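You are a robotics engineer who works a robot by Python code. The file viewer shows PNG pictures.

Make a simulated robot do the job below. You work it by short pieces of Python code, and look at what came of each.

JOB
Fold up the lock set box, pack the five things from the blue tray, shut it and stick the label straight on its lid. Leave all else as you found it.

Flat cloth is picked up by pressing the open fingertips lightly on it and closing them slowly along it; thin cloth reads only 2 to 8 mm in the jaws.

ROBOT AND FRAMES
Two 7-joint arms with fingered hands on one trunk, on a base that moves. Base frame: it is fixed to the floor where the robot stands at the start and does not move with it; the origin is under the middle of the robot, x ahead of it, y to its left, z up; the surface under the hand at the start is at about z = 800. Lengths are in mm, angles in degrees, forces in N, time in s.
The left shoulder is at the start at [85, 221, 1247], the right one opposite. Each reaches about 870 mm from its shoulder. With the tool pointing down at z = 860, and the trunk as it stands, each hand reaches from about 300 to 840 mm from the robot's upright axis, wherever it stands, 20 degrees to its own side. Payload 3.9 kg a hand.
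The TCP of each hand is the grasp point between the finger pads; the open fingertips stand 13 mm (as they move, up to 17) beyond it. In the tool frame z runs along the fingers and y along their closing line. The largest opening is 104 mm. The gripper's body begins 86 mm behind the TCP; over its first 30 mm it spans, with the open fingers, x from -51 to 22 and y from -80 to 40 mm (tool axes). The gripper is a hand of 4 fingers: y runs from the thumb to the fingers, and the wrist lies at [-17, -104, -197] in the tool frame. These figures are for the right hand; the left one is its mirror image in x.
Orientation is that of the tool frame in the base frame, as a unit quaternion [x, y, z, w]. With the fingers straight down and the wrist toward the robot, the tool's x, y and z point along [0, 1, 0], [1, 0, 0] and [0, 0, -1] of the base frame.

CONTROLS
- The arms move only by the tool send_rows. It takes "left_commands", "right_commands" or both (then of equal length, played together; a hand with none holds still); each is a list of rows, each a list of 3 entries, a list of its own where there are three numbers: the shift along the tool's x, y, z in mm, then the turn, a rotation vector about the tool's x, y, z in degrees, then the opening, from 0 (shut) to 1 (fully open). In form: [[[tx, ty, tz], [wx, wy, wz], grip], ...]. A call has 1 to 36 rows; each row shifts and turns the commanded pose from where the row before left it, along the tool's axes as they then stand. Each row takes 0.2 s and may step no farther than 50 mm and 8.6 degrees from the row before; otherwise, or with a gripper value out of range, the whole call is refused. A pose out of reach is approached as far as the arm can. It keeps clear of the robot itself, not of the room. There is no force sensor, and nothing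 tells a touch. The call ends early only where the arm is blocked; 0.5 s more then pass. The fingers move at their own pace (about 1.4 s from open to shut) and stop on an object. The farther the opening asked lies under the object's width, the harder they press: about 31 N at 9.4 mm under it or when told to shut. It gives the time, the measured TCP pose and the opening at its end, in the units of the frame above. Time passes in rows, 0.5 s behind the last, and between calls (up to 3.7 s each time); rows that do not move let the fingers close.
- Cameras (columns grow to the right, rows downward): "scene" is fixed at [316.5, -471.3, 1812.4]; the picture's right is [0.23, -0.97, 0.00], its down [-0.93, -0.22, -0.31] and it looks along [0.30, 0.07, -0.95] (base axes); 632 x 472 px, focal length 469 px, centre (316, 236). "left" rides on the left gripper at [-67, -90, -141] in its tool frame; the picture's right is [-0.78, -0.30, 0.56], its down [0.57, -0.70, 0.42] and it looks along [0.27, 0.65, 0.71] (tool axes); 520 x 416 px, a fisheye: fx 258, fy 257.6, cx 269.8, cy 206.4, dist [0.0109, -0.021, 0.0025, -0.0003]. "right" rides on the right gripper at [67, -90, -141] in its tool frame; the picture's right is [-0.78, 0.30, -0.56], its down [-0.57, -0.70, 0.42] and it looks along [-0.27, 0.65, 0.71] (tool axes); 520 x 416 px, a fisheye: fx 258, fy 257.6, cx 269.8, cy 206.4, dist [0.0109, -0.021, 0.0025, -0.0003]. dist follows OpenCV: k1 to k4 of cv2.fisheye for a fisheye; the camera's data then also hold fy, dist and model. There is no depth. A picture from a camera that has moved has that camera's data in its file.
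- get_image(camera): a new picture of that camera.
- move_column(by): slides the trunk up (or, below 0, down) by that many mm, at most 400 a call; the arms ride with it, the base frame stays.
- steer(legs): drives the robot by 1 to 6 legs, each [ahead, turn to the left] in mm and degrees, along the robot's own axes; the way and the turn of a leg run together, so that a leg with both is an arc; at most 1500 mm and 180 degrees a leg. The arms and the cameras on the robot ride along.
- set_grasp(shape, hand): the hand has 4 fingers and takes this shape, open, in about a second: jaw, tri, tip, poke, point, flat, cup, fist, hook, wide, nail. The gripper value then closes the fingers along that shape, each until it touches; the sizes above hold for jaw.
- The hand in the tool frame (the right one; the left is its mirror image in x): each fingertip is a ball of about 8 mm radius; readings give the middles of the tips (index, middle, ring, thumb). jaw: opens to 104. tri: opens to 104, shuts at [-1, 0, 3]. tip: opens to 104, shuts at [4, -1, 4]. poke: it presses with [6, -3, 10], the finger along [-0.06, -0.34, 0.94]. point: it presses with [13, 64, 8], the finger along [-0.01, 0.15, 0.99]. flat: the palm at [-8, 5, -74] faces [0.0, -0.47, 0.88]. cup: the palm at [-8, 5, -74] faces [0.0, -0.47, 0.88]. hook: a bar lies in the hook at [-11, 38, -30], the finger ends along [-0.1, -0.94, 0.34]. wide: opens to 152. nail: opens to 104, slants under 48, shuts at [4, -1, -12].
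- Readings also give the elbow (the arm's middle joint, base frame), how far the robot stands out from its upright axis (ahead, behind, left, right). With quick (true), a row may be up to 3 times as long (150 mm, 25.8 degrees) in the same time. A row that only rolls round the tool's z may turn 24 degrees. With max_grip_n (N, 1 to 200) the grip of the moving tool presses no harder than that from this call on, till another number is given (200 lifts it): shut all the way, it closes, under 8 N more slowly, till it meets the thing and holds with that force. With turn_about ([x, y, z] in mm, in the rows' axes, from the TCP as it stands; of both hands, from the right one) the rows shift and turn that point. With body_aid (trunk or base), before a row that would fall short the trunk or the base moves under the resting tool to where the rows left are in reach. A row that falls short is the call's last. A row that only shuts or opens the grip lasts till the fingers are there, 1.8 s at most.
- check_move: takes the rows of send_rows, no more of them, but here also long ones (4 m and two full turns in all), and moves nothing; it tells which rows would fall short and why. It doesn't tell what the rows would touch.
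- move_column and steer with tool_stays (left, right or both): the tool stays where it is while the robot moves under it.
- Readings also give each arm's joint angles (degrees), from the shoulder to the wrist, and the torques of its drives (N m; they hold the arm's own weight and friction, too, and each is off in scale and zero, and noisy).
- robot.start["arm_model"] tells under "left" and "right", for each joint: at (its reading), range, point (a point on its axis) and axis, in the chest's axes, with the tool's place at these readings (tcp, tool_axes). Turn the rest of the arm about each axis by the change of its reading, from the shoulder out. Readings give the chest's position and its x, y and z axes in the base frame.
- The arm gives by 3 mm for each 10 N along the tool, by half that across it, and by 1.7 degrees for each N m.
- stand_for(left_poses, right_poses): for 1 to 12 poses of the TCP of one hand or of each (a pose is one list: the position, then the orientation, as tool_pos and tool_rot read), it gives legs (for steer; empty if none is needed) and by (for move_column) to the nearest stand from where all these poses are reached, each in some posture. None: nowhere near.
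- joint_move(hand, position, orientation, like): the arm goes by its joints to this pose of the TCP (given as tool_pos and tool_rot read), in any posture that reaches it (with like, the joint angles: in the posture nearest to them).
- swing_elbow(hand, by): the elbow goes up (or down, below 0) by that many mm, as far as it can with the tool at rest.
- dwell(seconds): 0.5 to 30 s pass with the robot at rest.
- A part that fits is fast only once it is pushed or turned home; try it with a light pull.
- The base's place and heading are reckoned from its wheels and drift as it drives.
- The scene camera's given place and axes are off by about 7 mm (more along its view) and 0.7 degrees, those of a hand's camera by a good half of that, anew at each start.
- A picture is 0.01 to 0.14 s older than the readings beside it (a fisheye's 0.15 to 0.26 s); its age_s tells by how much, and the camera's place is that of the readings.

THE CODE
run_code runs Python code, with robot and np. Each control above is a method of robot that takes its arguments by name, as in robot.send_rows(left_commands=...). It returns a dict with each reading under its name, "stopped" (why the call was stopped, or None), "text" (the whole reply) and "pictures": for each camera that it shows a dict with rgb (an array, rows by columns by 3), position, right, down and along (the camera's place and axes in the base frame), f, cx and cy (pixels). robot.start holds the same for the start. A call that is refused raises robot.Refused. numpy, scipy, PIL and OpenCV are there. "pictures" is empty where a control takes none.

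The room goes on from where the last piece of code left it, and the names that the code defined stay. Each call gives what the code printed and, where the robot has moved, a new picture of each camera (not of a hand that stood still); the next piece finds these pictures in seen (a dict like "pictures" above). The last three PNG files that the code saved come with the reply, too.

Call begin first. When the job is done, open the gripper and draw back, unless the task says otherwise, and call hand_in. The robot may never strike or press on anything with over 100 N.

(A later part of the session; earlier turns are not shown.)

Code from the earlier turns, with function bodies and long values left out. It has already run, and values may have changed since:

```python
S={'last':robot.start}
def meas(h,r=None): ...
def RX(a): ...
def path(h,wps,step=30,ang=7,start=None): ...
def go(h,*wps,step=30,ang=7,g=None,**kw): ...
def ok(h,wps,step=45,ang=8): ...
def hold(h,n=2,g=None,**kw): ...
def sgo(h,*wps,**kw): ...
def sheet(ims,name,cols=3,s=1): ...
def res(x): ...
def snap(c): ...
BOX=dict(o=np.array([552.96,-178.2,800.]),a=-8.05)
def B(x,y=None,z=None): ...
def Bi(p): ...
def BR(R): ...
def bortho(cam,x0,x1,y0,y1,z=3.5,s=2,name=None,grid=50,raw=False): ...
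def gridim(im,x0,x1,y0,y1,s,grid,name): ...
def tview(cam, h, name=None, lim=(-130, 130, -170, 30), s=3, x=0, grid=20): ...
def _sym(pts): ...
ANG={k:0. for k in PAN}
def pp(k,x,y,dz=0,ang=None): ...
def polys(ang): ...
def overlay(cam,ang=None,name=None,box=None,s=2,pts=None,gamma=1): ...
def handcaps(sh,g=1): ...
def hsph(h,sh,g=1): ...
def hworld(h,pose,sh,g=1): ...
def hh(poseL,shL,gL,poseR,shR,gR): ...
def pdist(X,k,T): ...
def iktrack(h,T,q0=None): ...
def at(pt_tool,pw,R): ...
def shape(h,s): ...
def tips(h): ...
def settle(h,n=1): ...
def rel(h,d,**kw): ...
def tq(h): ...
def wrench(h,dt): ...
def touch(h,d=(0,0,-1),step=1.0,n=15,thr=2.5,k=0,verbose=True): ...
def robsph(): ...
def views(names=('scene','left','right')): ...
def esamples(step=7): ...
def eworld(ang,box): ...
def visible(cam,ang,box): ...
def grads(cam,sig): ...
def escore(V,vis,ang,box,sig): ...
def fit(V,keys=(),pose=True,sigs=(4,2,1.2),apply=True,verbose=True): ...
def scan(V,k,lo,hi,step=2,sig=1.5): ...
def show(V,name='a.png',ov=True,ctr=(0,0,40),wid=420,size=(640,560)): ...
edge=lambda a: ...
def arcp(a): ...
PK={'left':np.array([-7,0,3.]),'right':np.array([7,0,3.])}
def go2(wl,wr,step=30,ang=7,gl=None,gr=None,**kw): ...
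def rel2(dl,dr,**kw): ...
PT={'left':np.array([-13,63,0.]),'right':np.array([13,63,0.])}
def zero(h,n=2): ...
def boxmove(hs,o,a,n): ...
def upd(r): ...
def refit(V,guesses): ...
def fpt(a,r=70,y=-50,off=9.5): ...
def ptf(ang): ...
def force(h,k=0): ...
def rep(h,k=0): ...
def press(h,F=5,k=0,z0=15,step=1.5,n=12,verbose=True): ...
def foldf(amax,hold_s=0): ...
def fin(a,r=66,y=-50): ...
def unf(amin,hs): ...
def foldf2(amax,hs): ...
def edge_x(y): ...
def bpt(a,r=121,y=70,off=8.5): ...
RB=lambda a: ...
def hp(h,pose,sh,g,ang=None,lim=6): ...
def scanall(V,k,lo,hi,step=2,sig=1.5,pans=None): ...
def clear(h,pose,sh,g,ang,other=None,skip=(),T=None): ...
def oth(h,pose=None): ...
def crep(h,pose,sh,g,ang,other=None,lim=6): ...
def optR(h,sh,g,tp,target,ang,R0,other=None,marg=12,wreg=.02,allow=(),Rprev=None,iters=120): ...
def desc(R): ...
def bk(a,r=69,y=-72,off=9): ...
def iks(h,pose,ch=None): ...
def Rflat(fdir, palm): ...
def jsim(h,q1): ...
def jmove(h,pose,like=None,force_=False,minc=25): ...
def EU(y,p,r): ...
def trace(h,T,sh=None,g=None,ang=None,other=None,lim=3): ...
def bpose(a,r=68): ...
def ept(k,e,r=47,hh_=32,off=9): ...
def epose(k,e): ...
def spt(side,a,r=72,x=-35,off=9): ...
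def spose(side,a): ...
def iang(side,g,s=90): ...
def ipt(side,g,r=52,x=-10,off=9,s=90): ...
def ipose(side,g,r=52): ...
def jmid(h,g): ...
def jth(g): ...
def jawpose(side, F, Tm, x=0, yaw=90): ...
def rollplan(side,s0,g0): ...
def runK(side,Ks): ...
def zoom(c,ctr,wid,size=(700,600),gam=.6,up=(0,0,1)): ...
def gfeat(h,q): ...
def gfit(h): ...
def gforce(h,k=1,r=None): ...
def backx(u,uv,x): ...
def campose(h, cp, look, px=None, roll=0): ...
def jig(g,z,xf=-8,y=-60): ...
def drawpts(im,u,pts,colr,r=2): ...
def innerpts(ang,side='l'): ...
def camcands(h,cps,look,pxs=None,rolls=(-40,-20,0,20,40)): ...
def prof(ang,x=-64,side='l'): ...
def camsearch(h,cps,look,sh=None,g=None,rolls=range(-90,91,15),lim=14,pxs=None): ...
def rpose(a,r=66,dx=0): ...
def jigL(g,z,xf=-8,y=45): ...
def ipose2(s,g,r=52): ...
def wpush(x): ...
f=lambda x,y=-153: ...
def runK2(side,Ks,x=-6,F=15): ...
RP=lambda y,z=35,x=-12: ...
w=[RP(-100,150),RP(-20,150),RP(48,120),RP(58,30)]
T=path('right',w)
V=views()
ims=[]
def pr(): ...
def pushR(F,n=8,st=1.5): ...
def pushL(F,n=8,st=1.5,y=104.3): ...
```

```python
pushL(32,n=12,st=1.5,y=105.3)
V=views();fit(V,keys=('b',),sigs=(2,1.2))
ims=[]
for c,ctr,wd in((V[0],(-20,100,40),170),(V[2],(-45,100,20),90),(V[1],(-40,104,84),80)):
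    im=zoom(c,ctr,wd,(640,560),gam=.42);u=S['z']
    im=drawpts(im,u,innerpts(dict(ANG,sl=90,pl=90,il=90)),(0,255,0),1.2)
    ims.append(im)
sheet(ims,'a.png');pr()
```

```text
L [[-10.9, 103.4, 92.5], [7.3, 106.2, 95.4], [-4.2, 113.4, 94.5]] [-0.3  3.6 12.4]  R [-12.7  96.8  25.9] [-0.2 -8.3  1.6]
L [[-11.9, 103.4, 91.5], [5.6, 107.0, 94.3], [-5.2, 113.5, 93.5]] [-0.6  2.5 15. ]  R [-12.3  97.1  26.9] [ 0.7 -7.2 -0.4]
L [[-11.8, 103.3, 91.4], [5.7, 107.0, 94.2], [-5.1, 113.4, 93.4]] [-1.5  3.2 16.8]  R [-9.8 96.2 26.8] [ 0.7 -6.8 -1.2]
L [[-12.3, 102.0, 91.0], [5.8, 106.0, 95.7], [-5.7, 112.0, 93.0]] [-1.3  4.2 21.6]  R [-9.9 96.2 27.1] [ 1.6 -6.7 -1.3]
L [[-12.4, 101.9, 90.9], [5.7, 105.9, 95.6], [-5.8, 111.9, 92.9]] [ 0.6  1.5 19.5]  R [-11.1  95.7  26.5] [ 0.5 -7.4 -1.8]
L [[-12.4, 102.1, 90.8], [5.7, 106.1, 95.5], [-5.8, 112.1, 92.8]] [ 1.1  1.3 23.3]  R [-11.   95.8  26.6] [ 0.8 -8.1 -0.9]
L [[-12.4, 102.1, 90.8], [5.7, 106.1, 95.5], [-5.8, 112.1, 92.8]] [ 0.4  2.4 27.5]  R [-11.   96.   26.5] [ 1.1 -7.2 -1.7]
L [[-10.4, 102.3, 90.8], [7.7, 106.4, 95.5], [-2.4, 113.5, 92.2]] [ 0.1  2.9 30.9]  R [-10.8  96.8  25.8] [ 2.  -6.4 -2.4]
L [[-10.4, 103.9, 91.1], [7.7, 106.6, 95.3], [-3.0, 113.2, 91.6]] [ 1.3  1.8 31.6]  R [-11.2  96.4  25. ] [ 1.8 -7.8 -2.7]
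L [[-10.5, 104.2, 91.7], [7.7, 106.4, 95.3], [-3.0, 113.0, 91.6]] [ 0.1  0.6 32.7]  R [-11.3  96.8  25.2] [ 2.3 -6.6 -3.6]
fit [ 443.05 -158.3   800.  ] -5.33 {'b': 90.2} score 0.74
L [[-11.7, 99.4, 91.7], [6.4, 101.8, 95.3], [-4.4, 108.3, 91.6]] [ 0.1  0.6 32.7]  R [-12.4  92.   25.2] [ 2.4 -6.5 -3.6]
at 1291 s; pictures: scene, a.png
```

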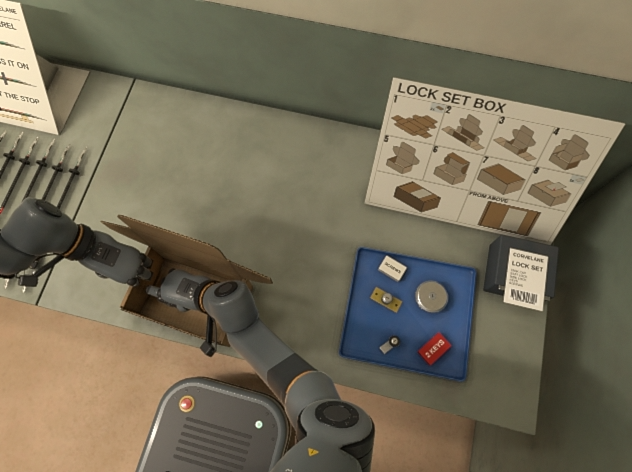

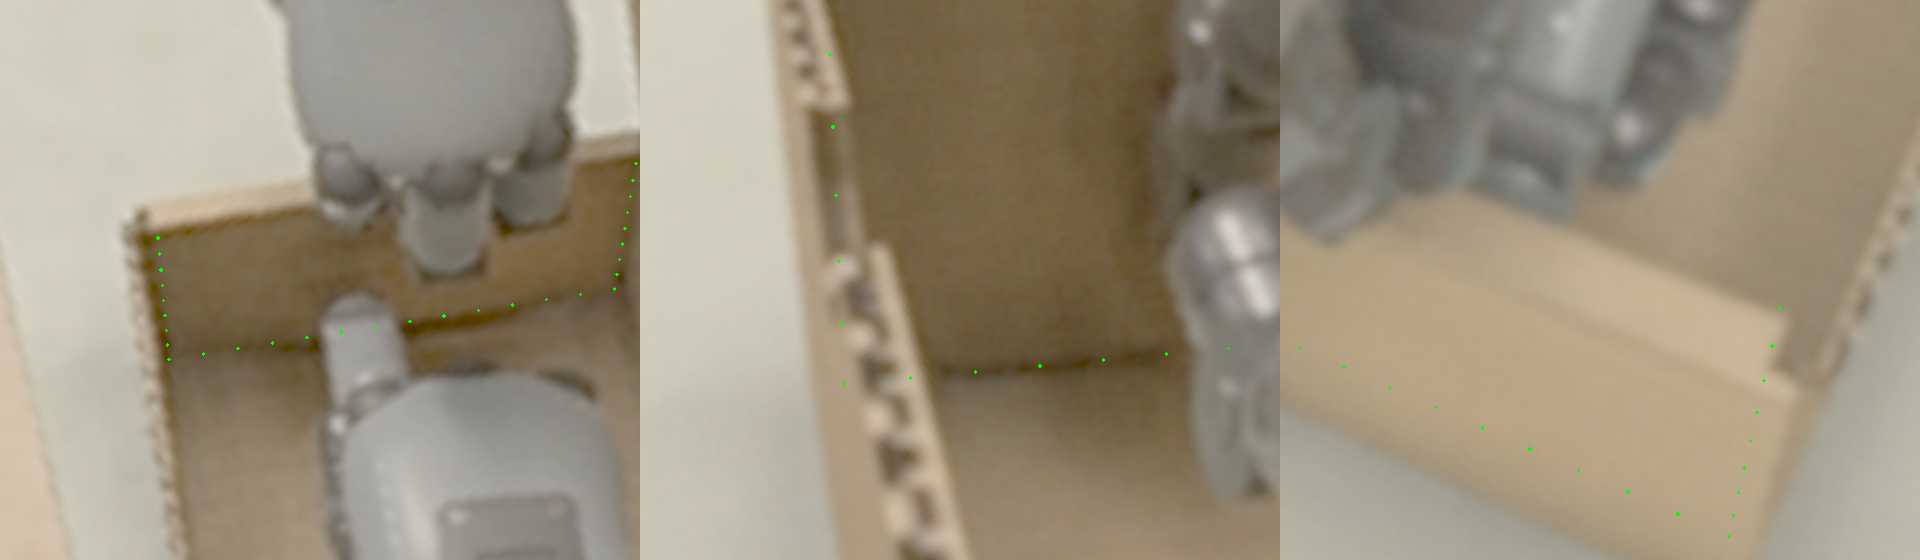

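```python
import time
rel('right',[0,-2,0],verbose=False);pr()
for i in range(6):
    t_=time.time();upd(robot.dwell(seconds=10));pr()
print(time.time()-t_)
V=views();fit(V,keys=('b',),sigs=(2,1.2))
def leftlook(V):
    ims=[]
    for c,ctr,wd in((V[0],(-20,100,40),170),(V[2],(-45,100,20),90),(V[1],(-40,104,84),80)):
        im=zoom(c,ctr,wd,(640,560),gam=.42);u=S['z']
        im=drawpts(im,u,innerpts(dict(ANG,sl=90,pl=90,il=90)),(0,255,0),1.2)
        ims.append(im)
    sheet(ims,'a.png')
leftlook(V);pr()
```

```text
L [[-11.3, 98.4, 90.8], [6.5, 102.4, 94.6], [-3.4, 107.9, 92.4]] [-0.2  0.7 33.6]  R [-11.7  93.6  28. ] [ 1.6 -4.3 -4.2]
L [[-11.3, 98.6, 90.7], [6.5, 102.6, 94.5], [-3.4, 108.1, 92.3]] [ 0.5 -0.1 32.1]  R [-13.2  92.1  28.3] [ 0.5 -5.  -0.8]
L [[-11.2, 98.7, 90.7], [6.6, 102.8, 94.5], [-3.4, 108.2, 92.3]] [ 0.4  0.3 32.5]  R [-13.4  92.   28.3] [ 0.5 -5.1 -1. ]
L [[-11.2, 98.7, 90.7], [6.6, 102.8, 94.5], [-3.4, 108.2, 92.3]] [ 0.5  0.1 32. ]  R [-13.4  91.9  28.4] [ 0.5 -4.8 -1.4]
L [[-11.2, 98.7, 90.7], [6.6, 102.8, 94.5], [-3.4, 108.2, 92.3]] [ 0.6  0.2 32.3]  R [-13.6  91.5  27. ] [ 0.7 -4.2 -1. ]
L [[-11.2, 98.8, 90.7], [6.6, 102.9, 94.5], [-3.4, 108.3, 92.3]] [ 0.6  0.2 32.3]  R [-14.4  91.6  28. ] [ 0.3 -4.8 -0.8]
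L [[-11.2, 98.8, 90.7], [6.6, 102.9, 94.5], [-3.4, 108.3, 92.3]] [ 0.6  0.2 32.4]  R [-14.5  91.7  28.1] [ 0.1 -5.1 -0.3]
12.176353931427002
fit [ 443.2  -158.05  800.  ] -5.45 {'b': 90.2} score 0.74
L [[-11.5, 98.5, 90.7], [6.2, 102.6, 94.5], [-3.7, 108.0, 92.3]] [ 0.5  0.3 32.4]  R [-14.9  91.4  28.1] [ 0.1 -5.1 -0.3]
at 1352 s; pictures: scene, a.png
```

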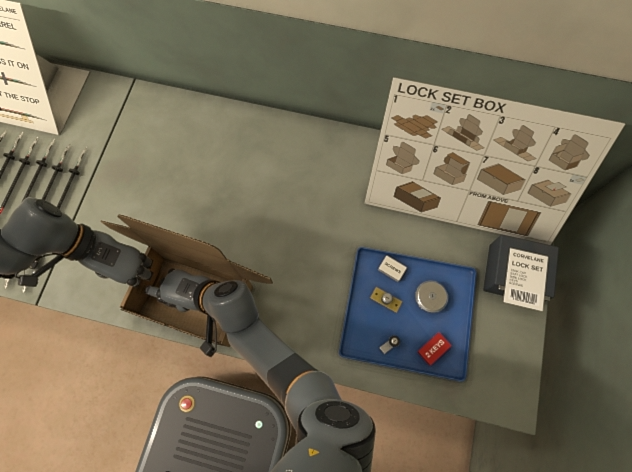

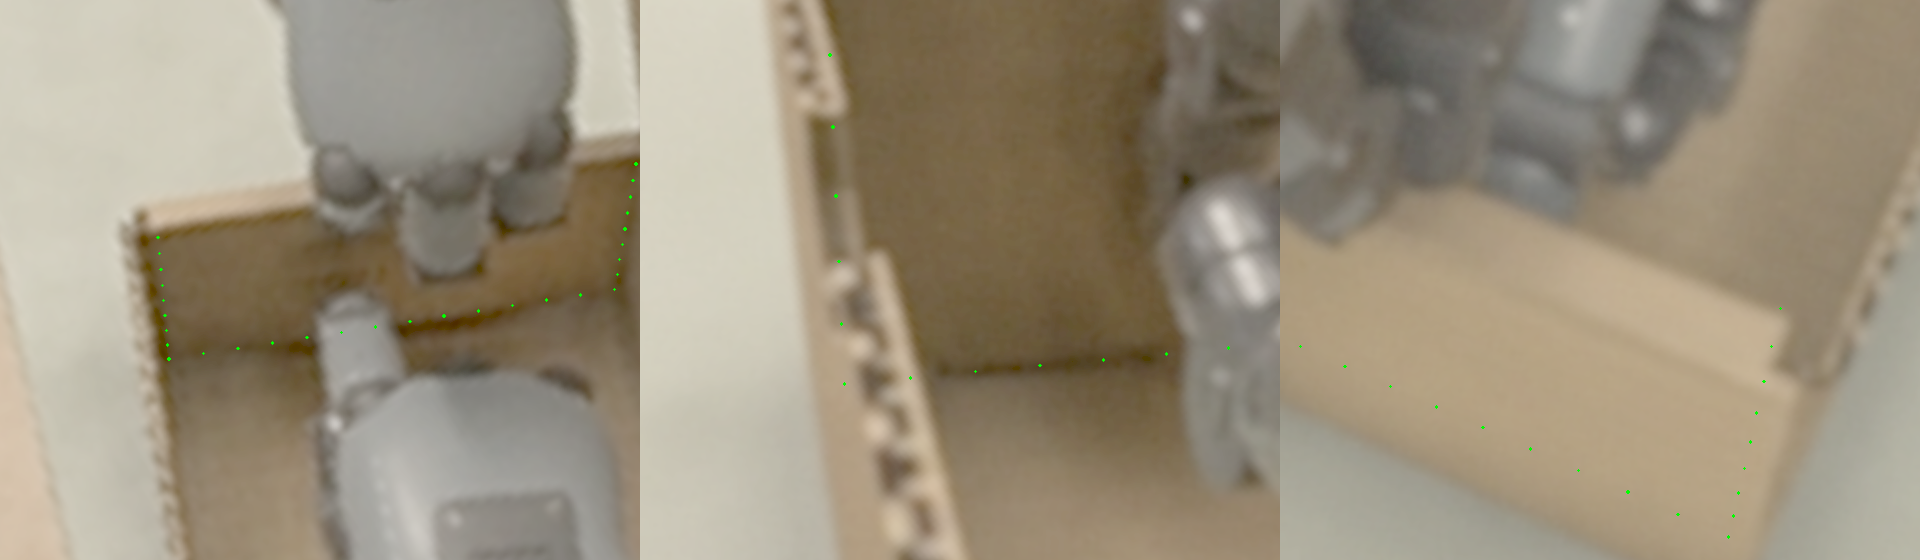

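```python
rel('right',[0,-25,2],verbose=False,step=6);upd(robot.dwell(seconds=1));pr()
V1=views()
rel('left',[0,0,14],step=3,verbose=False);rel('left',[0,10,25],verbose=False);upd(robot.dwell(seconds=3))
V=views();fit(V,keys=('b',),sigs=(2,1.2))
ims=[]
for VV in(V1,V):
    for c,ctr,wd in((VV[0],(-20,100,40),170),(VV[2],(-45,100,20),90),(VV[1],(-40,104,84),80)):
        im=zoom(c,ctr,wd,(640,480),gam=.42);u=S['z']
        ims.append(drawpts(im,u,innerpts(dict(ANG,sl=90,pl=90,il=90)),(0,255,0),1.2))
sheet(ims,'a.png')
```

```text
L [[-11.5, 98.5, 90.7], [6.0, 101.8, 94.5], [-3.6, 108.0, 92.3]] [ 1.1 -1.1 31.3]  R [-10.9  69.   29.3] [-0.3  0.2 -0.3]
fit [ 443.2 -154.7  800. ] -5.53 {'b': 90.2} score 0.72
at 1360 s; pictures: scene, right, left, a.png
```

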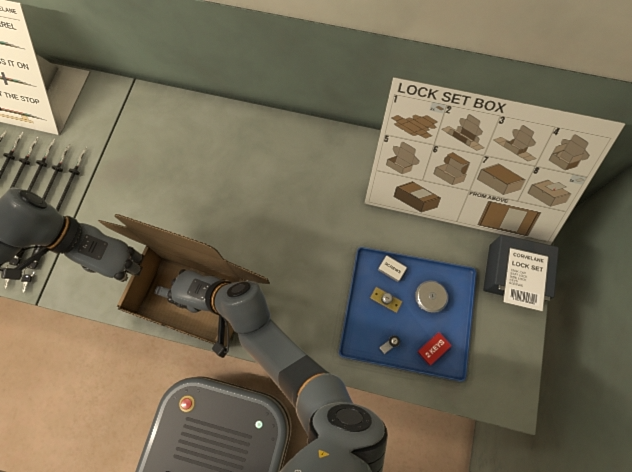

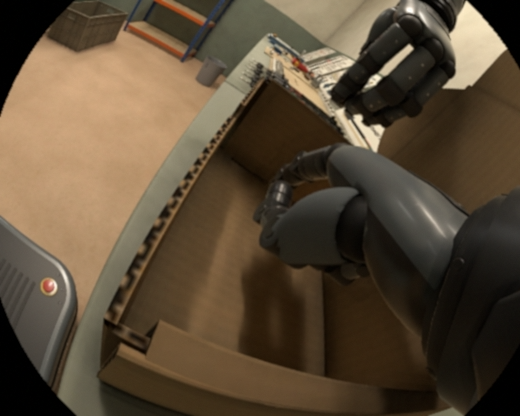

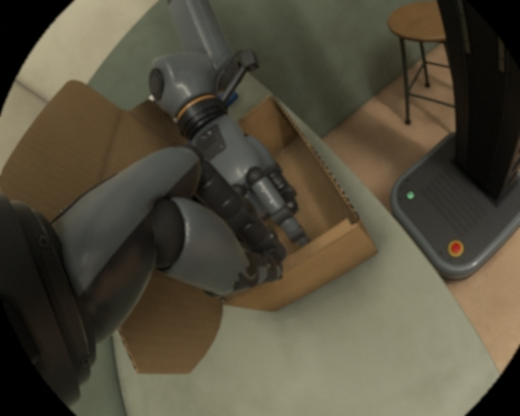

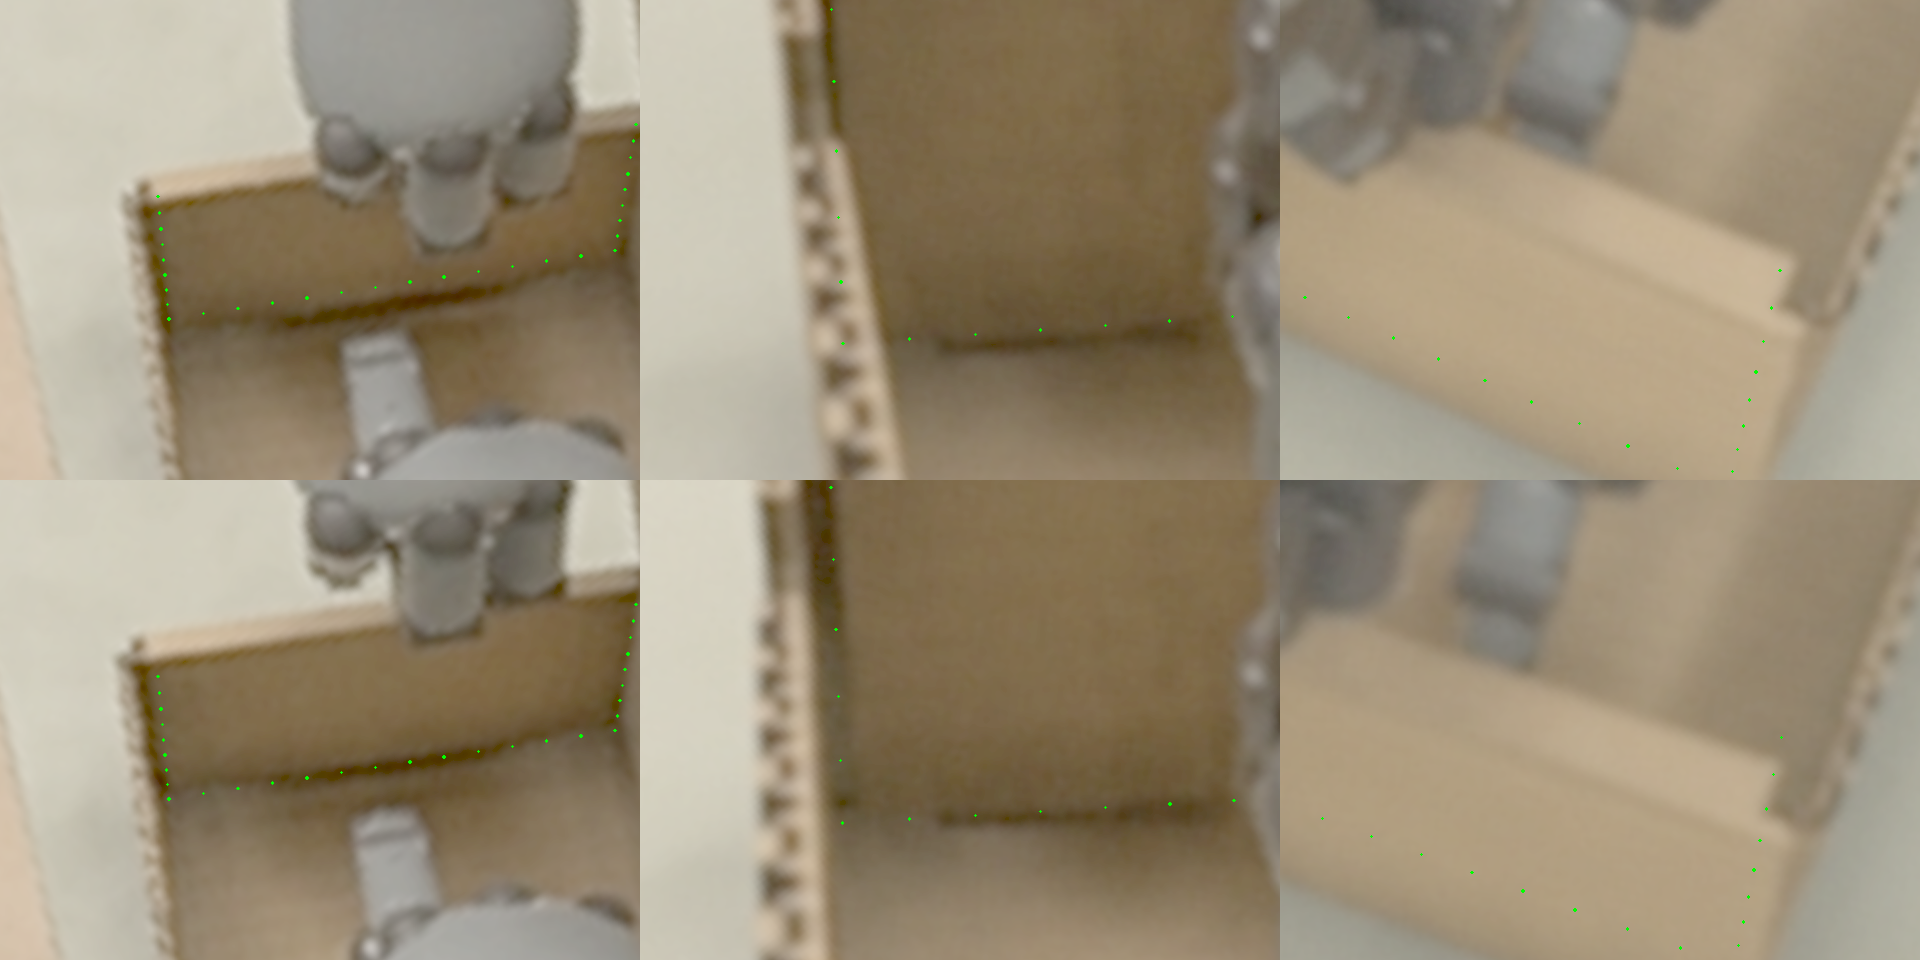

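```python
go('right',RP(-5,42,x=-14),verbose=False)
hold('left',1,g=.4,max_grip_n=15,verbose=False)
GL=(B(4,105,34),EU(-91,0,0));w=[(B(4,105,125),EU(-91,0,0)),GL]
print(trace('left',path('left',w),ang=dict(ANG,pl=72,il=108)))
sgo('left',*w,verbose=False);zero('left',1)
for F_ in(8,16,24,32):
    hold('left',1,g=0,max_grip_n=F_,verbose=False);hold('left',2,verbose=False);tp=tips('left');print(F_,tp.round(1).tolist(),round(tp[3,1]-tp[:2,1].mean(),1),force('left',1).round(1))
V=views();fit(V,keys=('b',),sigs=(2,1.2));leftlook(V)
```

```text
{}
8 [[-3.8, 76.7, 33.4], [15.7, 77.0, 32.9], [37.7, 78.4, 36.8], [4.6, 104.0, 36.4]] 27.2 [ 0.5 -1.4 -1.6]
16 [[-5.1, 77.6, 33.2], [15.2, 77.5, 34.8], [36.2, 79.8, 38.3], [3.8, 98.7, 39.0]] 21.2 [ 0.6 -2.6 -2.1]
24 [[-4.1, 78.4, 34.3], [15.1, 79.3, 34.0], [36.1, 79.8, 38.3], [3.7, 98.7, 39.0]] 19.8 [ 0.4 -2.8 -2.2]
32 [[-4.0, 78.5, 34.4], [15.2, 79.4, 34.1], [36.2, 79.9, 38.4], [3.3, 97.9, 39.3]] 18.9 [ 0.4 -2.4 -1.6]
fit [ 435.95 -172.85  800.  ] -2.33 {'b': 93.5} score 0.65
at 1377 s; pictures: scene, right, left, a.png
```

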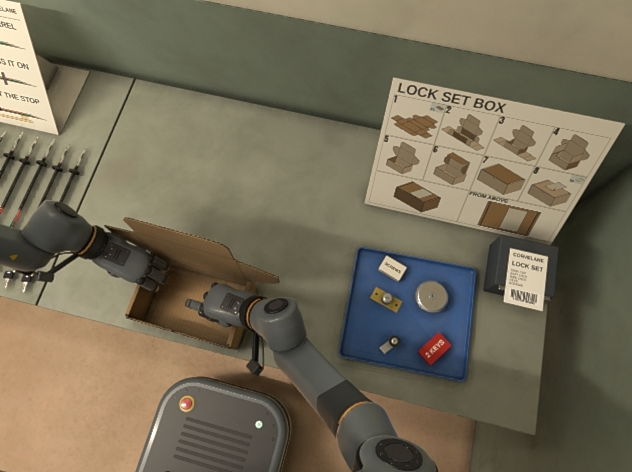

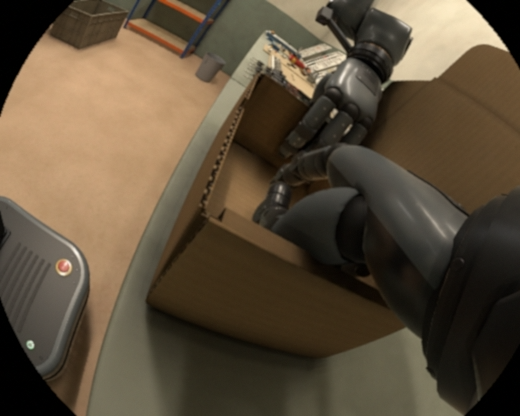

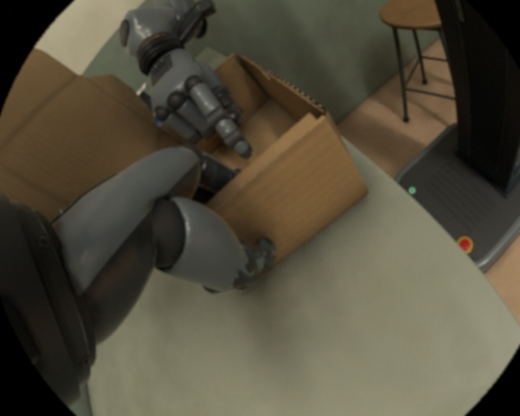

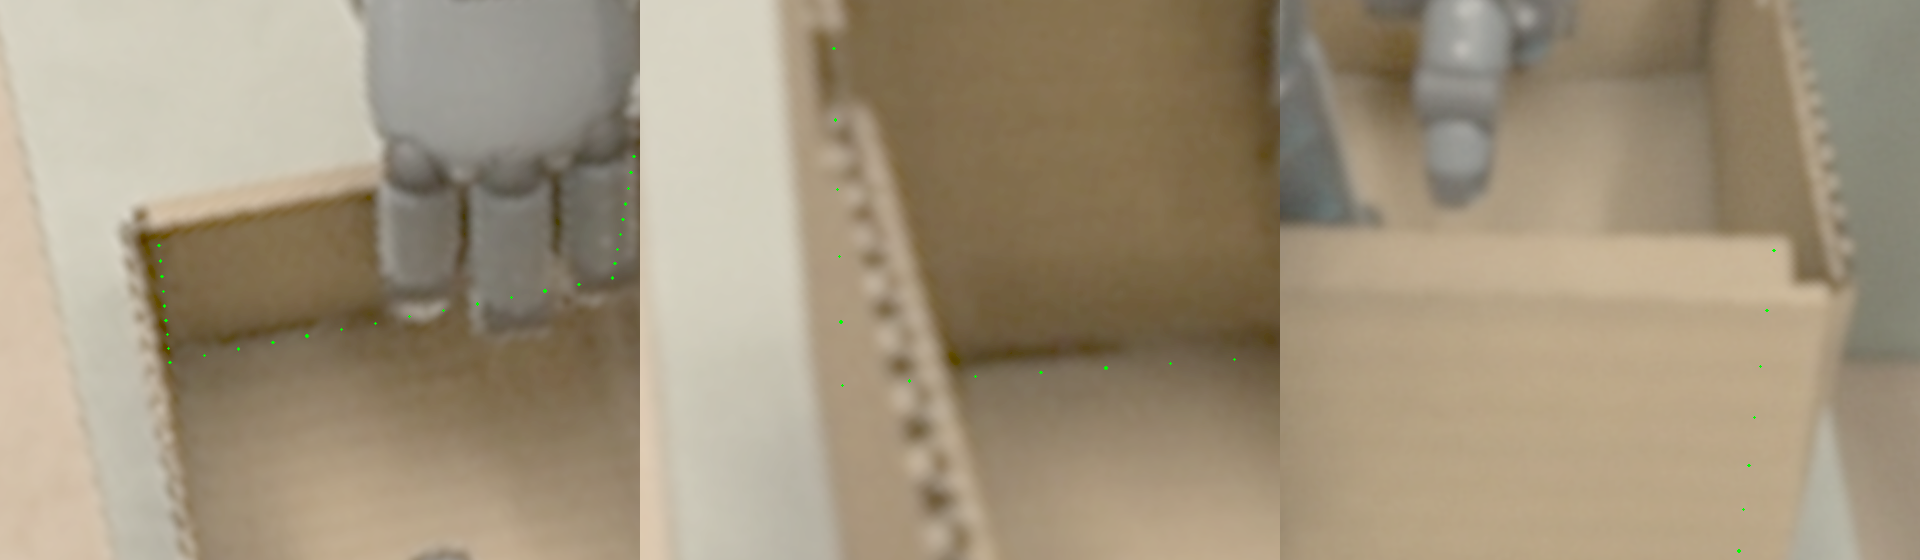

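```python
ANG.update(b=90.2,f=89);BOX['o']=np.array([443.,-172,800]);BOX['a']=-3
fit(V,keys=(),sigs=(3,2,1.2));print(tips('left').round(1),tips('right')[0])
ims=[]
def foot(V):
    im=zoom(V[2],(-35,100,12),80,(640,400),gam=.42);u=S['z']
    return drawpts(im,u,innerpts(dict(ANG,sl=90,pl=90,il=90)),(0,255,0),1.2)
ims.append(foot(V))
for i in range(5):
    rel('left',[0,0,-2],verbose=False);hold('left',1,verbose=False);print(tips('left').round(1).tolist(),force('left',1).round(1))
    V=views();ims.append(foot(V))
sheet(ims,'a.png')
```

```text
fit [ 436.38 -172.95  800.  ] -2.31 {} score 0.64
[[  6.5  97.2  34.4]
 [ 25.7  96.9  34.1]
 [ 46.7  96.3  38.4]
 [ 14.9 116.1  39.3]] [-7.5  12.51 41.22]
[[6.8, 97.7, 31.7], [26.0, 97.5, 31.5], [47.0, 97.0, 35.7], [15.2, 116.7, 36.7]] [ 0.2 -1.7 -0.7]
[[6.5, 97.5, 31.5], [25.8, 97.3, 31.2], [46.8, 96.8, 35.5], [14.9, 116.5, 36.4]] [ 0.9 -0.   3.4]
[[6.2, 97.7, 30.7], [25.4, 97.5, 30.5], [46.4, 96.9, 34.8], [14.6, 116.7, 35.6]] [-0.1  0.2  6.9]
[[6.2, 97.6, 30.5], [25.5, 97.4, 30.4], [46.5, 96.8, 34.8], [14.6, 116.6, 35.3]] [-0.3  0.3 11. ]
[[8.1, 97.3, 31.1], [27.3, 97.0, 30.9], [48.3, 96.5, 35.3], [16.5, 116.3, 35.8]] [ 0.2  1.5 14.9]
at 1381 s; pictures: scene, left, a.png
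```

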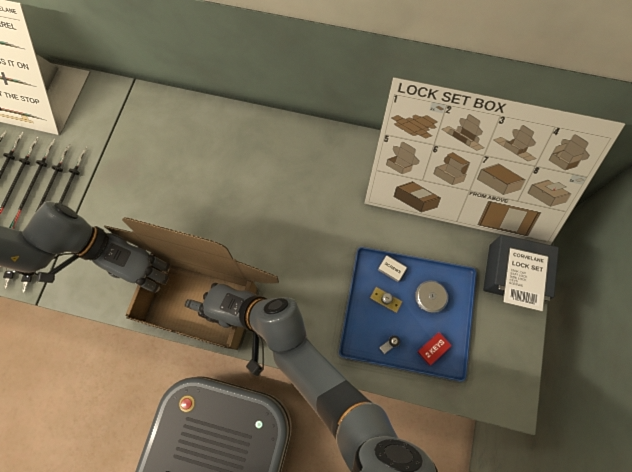

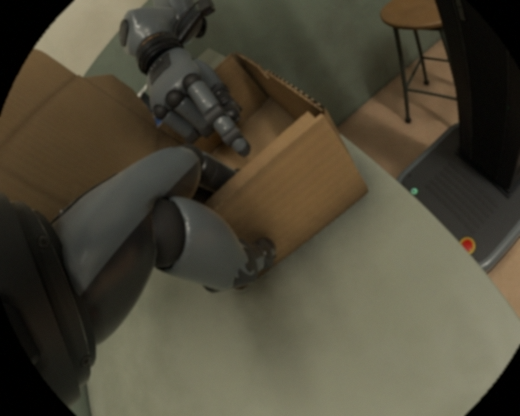

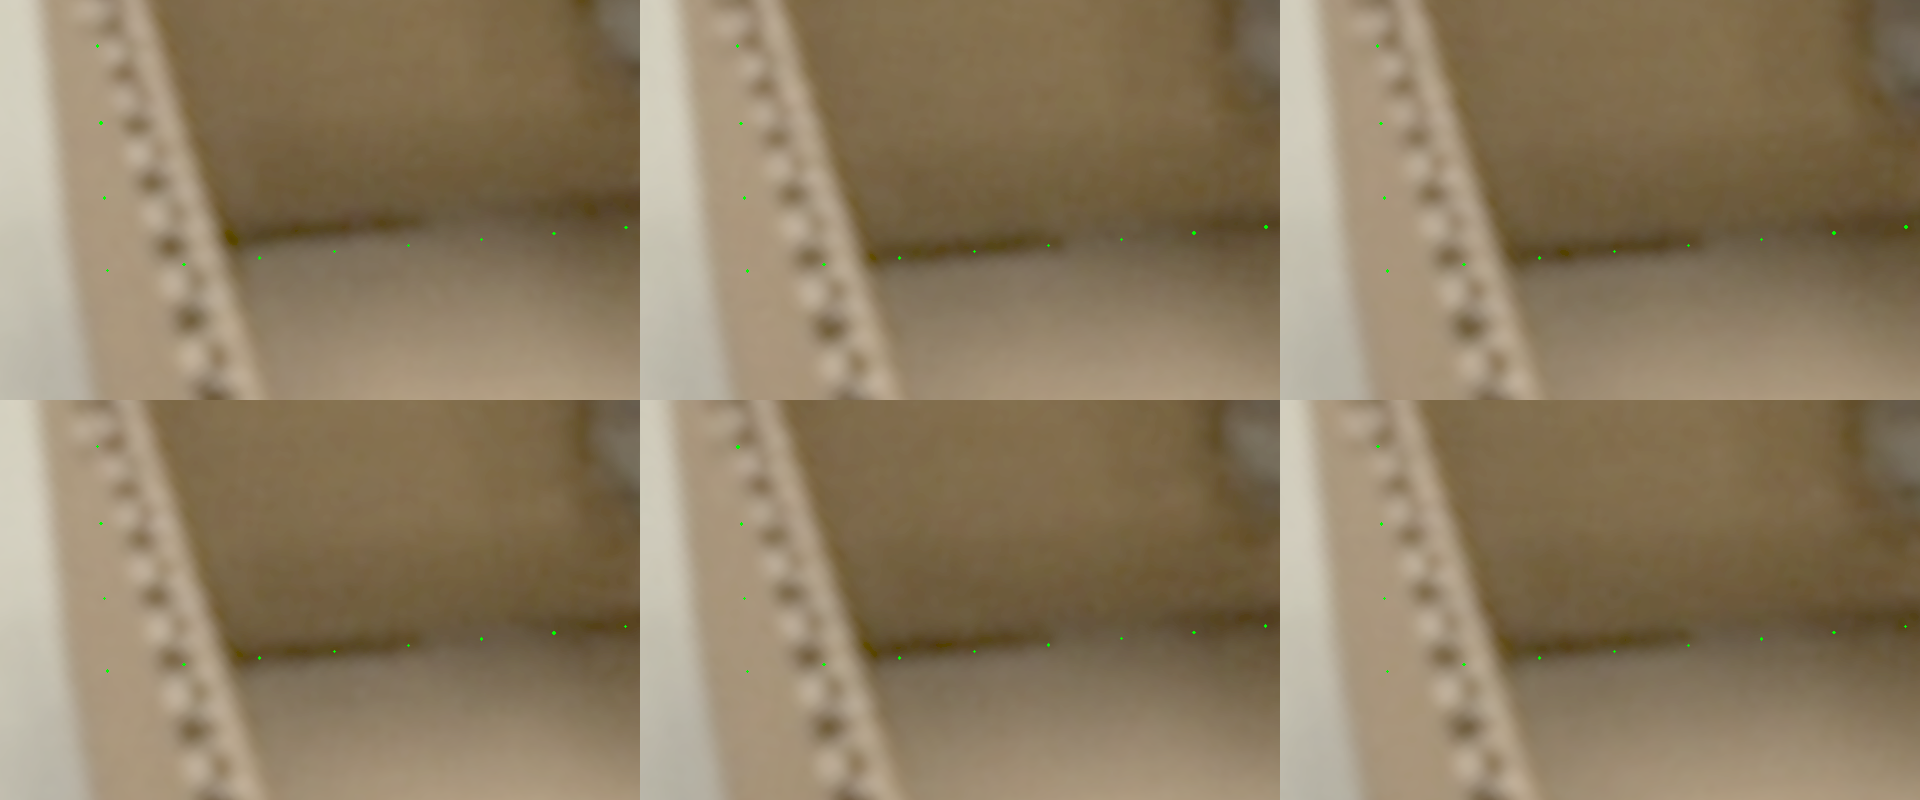

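```python
best=None
for x0 in(436,440,444,448):
    for a0 in(-3,0):
        BOX['o']=np.array([x0,-172.,800]);BOX['a']=a0;ANG.update(b=90.2,f=89)
        fit(V,keys=(),sigs=(2,1.2))
show(V,'a.png',ctr=(0,40,60),wid=330)
```

```text
fit [ 435.8  -172.15  800.  ] -2.4 {} score 0.64
fit [ 435.8  -172.15  800.  ] -2.4 {} score 0.64
fit [ 435.8  -172.15  800.  ] -2.4 {} score 0.64
fit [ 435.8 -172.   800. ] -2.38 {} score 0.64
fit [ 435.8 -172.1  800. ] -2.38 {} score 0.64
fit [ 435.8 -172.1  800. ] -2.38 {} score 0.64
fit [ 435.9 -172.1  800. ] -2.42 {} score 0.64
fit [ 435.8 -172.1  800. ] -2.38 {} score 0.64
at 1381 s; pictures: a.png
```

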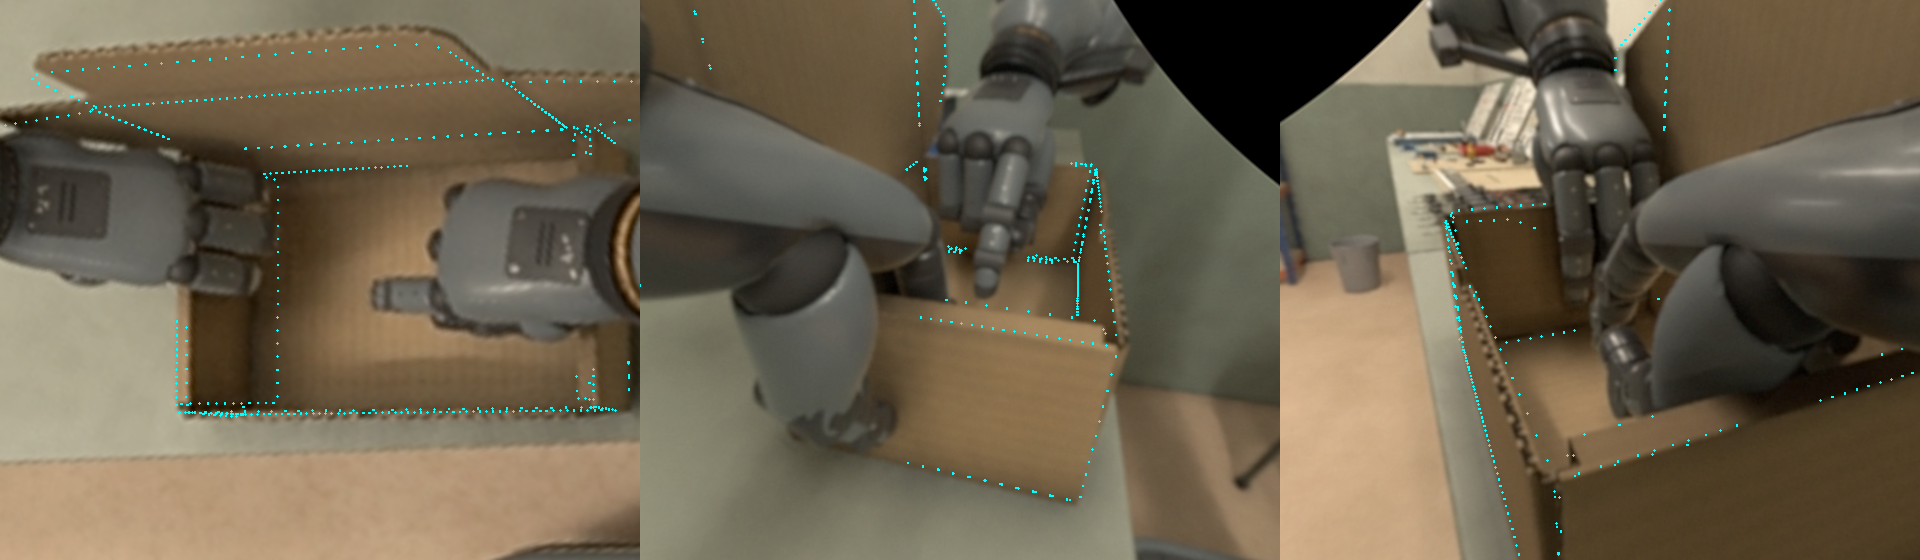

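```python
ANG.update(pl=72,il=108,lid=-3)
ot=oth('right',meas('left'))
for sh,tp in(('jaw',np.array([7.,3,4])),('poke',PK['right'])):
  for e0 in((90,0,0),(60,0,0),(30,-8,0),(0,-10,0),(75,0,15),(75,0,-15)):
    tg=B(-48,103,94)
    P_=at(tp,tg,EU(*e0));print(sh,e0,hh(meas('left'),'jaw',0,P_,sh,0),[c for c in crep('right',P_,sh,0,ANG,None,lim=3)],iks('right',P_)[:1])
```

```text
jaw (90, 0, 0) (-0.6, 'palm', 'ring') ['index-sl:-0', 'middle-sl:-0', 'index-pl:-2', 'middle-pl:-2', 'ring-pl:2', 'thumb-pl:2', 'index-il:-1', 'middle-il:-1', 'ring-il:2', 'thumb-il:2'] [(46, [33, 25, -79, 98, 43, -43, -11], [277.0, -486.0, 1189.0])]
jaw (60, 0, 0) (-6.9, 'palm', 'ring') ['index-sl:-0', 'index-pl:-2', 'middle-pl:-2', 'index-il:-1', 'middle-il:-2'] [(44, [28, 26, -85, 100, 7, -45, 39], [254.0, -494.0, 1177.0])]
jaw (30, -8, 0) (11.5, 'palm', 'ring') ['index-sl:1', 'index-pl:-2', 'thumb-pl:2', 'index-il:-2', 'thumb-il:2'] [(46, [31, 23, -97, 97, -21, -60, 89], [260.0, -481.0, 1176.0])]
jaw (0, -10, 0) (22.4, 'palm', 'middle') ['index-sl:2', 'index-pl:-2', 'thumb-pl:-2', 'index-il:-2', 'thumb-il:-2'] [(33, [16, 10, -89, 86, -32, -81, 100], [190.0, -419.0, 1135.0])]
jaw (75, 0, 15) (-15.0, 'palm', 'ring') ['middle-efl:-1', 'index-sl:-0', 'middle-sl:-2', 'ring-sl:3', 'index-pl:-2', 'middle-pl:-8', 'ring-pl:-5', 'thumb-pl:3', 'index-il:-1', 'middle-il:-8', 'ring-il:-5', 'thumb-il:3'] [(48, [38, 27, -83, 96, 54, -36, 5], [299.0, -492.0, 1208.0])]
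jaw (75, 0, -15) (0.3, 'palm', 'ring') ['index-sl:-0', 'index-pl:-2', 'middle-pl:1', 'index-il:-1', 'middle-il:1'] [(44, [29, 25, -89, 100, -1, -45, 27], [255.0, -490.0, 1176.0])]
poke (90, 0, 0) (1.2, 'palm', 'ring') ['index-sl:2', 'index-pl:-2', 'index-il:-2'] [(46, [41, 26, -89, 98, 43, -36, -2], [311.0, -486.0, 1217.0])]
poke (60, 0, 0) (-3.2, 'palm', 'ring') ['index-sl:2', 'index-pl:-2', 'index-il:-2'] [(45, [29, 25, -85, 99, 7, -45, 39], [255.0, -491.0, 1177.0])]
poke (30, -8, 0) (12.7, 'palm', 'middle') ['index-sl:2', 'index-pl:-2', 'index-il:-2'] [(46, [31, 23, -97, 96, -21, -60, 89], [262.0, -479.0, 1177.0])]
poke (0, -10, 0) (21.6, 'palm', 'middle') ['index-sl:2', 'index-pl:-2', 'index-il:-2'] [(33, [16, 10, -89, 86, -31, -81, 100], [193.0, -419.0, 1136.0])]
poke (75, 0, 15) (-16.1, 'palm', 'ring') ['index-sl:2', 'index-pl:-2', 'index-il:-2'] [(49, [38, 27, -83, 95, 54, -36, 5], [299.0, -489.0, 1208.0])]
poke (75, 0, -15) (9.9, 'palm', 'ring') ['index-sl:2', 'index-pl:-2', 'index-il:-2'] [(45, [29, 25, -89, 99, -1, -45, 27], [256.0, -487.0, 1176.0])]
at 1381 s; pictures: none, as the robot has not moved
```

```python
rel('left',[0,0,2],verbose=False);hold('left',1,g=0,max_grip_n=22,verbose=False)
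go('right',RP(-20,150,x=-20),verbose=False)
go('right',(B(-70,-70,170),EU(30,-10,0)),verbose=False)
shape('right','jaw');hold('right',1,g=0,max_grip_n=20,verbose=False);hold('right',1,verbose=False);print(S['last']['right_fingertips'])
ti=np.array(S['last']['right_fingertips'][0])
RQ=lambda z,y=104.5,x=-44: at(ti,B(x,y,z),EU(12,-8,0))
w=[RQ(150,60,-60),RQ(125,100,-50),RQ(106)]
T=path('right',w);print(trace('right',T,other=oth('right',meas('left'))),iktrack('right',T))
sgo('right',*w)
V=views();fit(V,keys=('b','lid'),sigs=(2,1.2));show(V,'a.png',ctr=(-30,100,70),wid=200)
print(tips('right').round(1),tips('left').round(1))
```

```text
[[6.5, 4.4, 3.8], [-11.2, 2.0, 2.5], [-29.5, 3.2, 0.1], [-0.7, -3.5, 2.3]]
{} (np.float64(0.0), 19, [10, 13, -81, 92, -33, -70, 83], array([ 164., -438., 1129.]))
left p [459.3 -52.2 833.5] err [ 2.   -1.63  7.5 ] aerr [-0.94 -0.41 -0.24] gap 19.7 q [65, 45, -131, 84, 24, 20, 25]
right p [393.1 -77.4 908.2] err [ 0.65 -4.31 -0.95] aerr [ 0.06 -0.21  0.3 ] gap 0.0 q [16, 15, -86, 93, -30, -72, 88]
t 1394.2 stopped None
fit [ 433.8 -171.1  800. ] -3.16 {'b': 90.2, 'lid': -3.2} score 0.64
[[-42.5  98.8 105.1]
 [-41.   80.9 106. ]
 [-36.   63.3 108.5]
 [-49.2  89.7 107.1]] [[  8.7  95.6  31.2]
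 [ 28.6  94.9  30.9]
 [ 48.1  96.   33.4]
 [ 17.4 114.7  36.1]]
at 1394 s; pictures: scene, right, a.png
```

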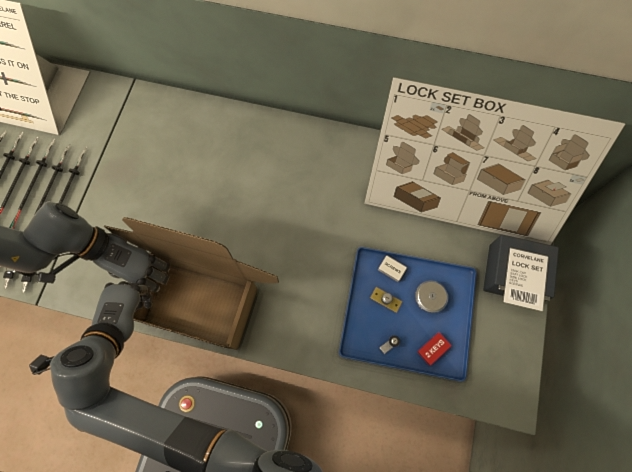

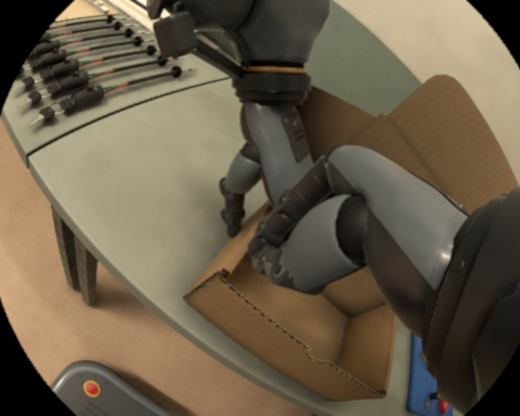

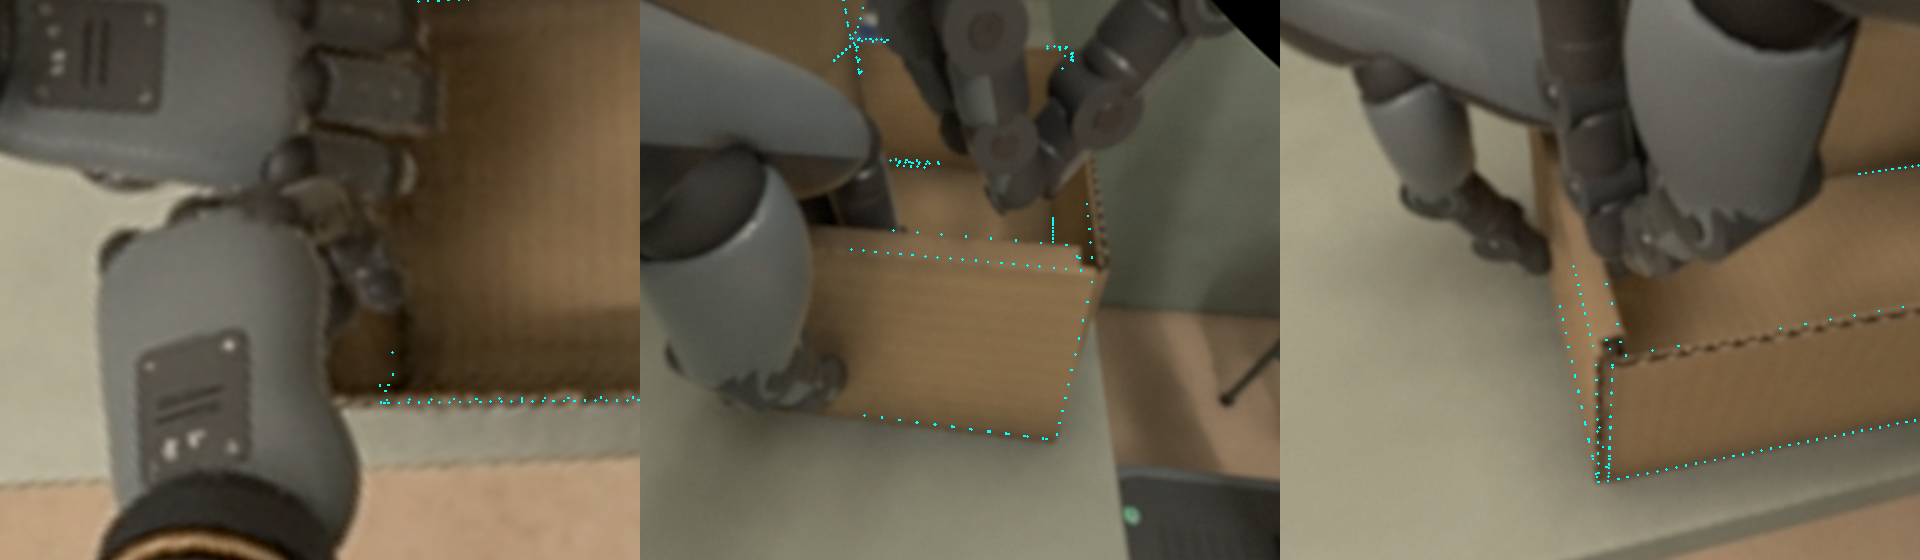

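```python
print(gforce('left',1).round(1))
def prR():
    FR=force('right',0);print('R',tips('right')[[0,3]].round(1).tolist(),FR.round(1),'L',tips('left')[[0,3]].round(1).tolist(),gforce('left',1).round(1));return FR
def endp():
    c=snap('right');return zoom(c,(-62,103,86),45,(480,420),gam=.55)
for i in range(2):
    rel('right',[0,103-tips('right')[0,1],-3],verbose=False);hold('right',1,verbose=False)
zero('right',1);prR();ims=[endp()]
for i in range(14):
    dy=np.clip(103-tips('right')[0,1],-1.5,1.5)*.5
    rel('right',[0,dy,-1.5],verbose=False);FR=prR()
    if i in(4,7,10): ims.append(endp())
    if FR[2]>24: break
ims.append(endp());sheet(ims,'a.png',cols=4)
```

```text
[ 0.9 -2.5 10.2]
R [[-42.5, 104.3, 100.4], [-49.2, 95.2, 102.4]] [0. 0. 0.] L [[8.7, 95.7, 31.1], [17.4, 114.8, 36.0]] [ 1.1 -3.4  9.2]
R [[-40.2, 103.5, 97.9], [-47.0, 94.4, 99.9]] [-0.5 -0.6  0.1] L [[8.7, 95.7, 31.1], [17.4, 114.8, 36.0]] [ 1.3 -3.5  8.7]
R [[-41.0, 103.3, 97.8], [-47.8, 94.3, 99.8]] [ 0.3 -0.1  1.7] L [[8.7, 95.7, 31.1], [17.4, 114.8, 36.0]] [ 0.7 -2.4 10.7]
R [[-41.3, 103.3, 97.6], [-48.1, 94.3, 99.5]] [-0.2 -1.8  7.2] L [[8.7, 95.7, 31.1], [17.4, 114.8, 36.0]] [ 0.9 -2.8  9.9]
R [[-41.1, 103.5, 97.5], [-47.9, 94.4, 99.4]] [-1.5 -2.7 10. ] L [[8.7, 95.8, 31.0], [17.4, 114.9, 35.9]] [ 1.4 -2.5  9.8]
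R [[-40.9, 104.1, 95.7], [-47.7, 95.0, 97.5]] [-0.9 -3.4 14. ] L [[7.4, 97.1, 28.7], [16.6, 116.0, 34.6]] [ 1.1 -2.  10. ]
R [[-42.3, 103.8, 95.0], [-47.7, 94.6, 97.1]] [-0.7 -1.9 14.9] L [[8.1, 96.6, 28.0], [16.6, 116.1, 34.4]] [ 1.5 -2.6  8.6]
R [[-41.8, 103.5, 95.6], [-47.1, 94.3, 97.7]] [-2.2 -3.8 21. ] L [[8.1, 96.6, 27.8], [16.6, 116.1, 34.2]] [ 1.9 -2.6  8. ]
R [[-41.6, 103.5, 95.5], [-47.0, 94.3, 97.6]] [-2.1 -2.4 22.5] L [[8.0, 96.6, 27.8], [16.5, 116.1, 34.2]] [ 2.  -2.7  8. ]
R [[-41.7, 103.9, 96.4], [-46.9, 94.6, 97.6]] [-2.3 -4.1 25.7] L [[8.0, 96.6, 27.8], [16.5, 116.1, 34.2]] [ 2.2 -2.4  7.8]
at 1401 s; pictures: scene, right, a.png
```

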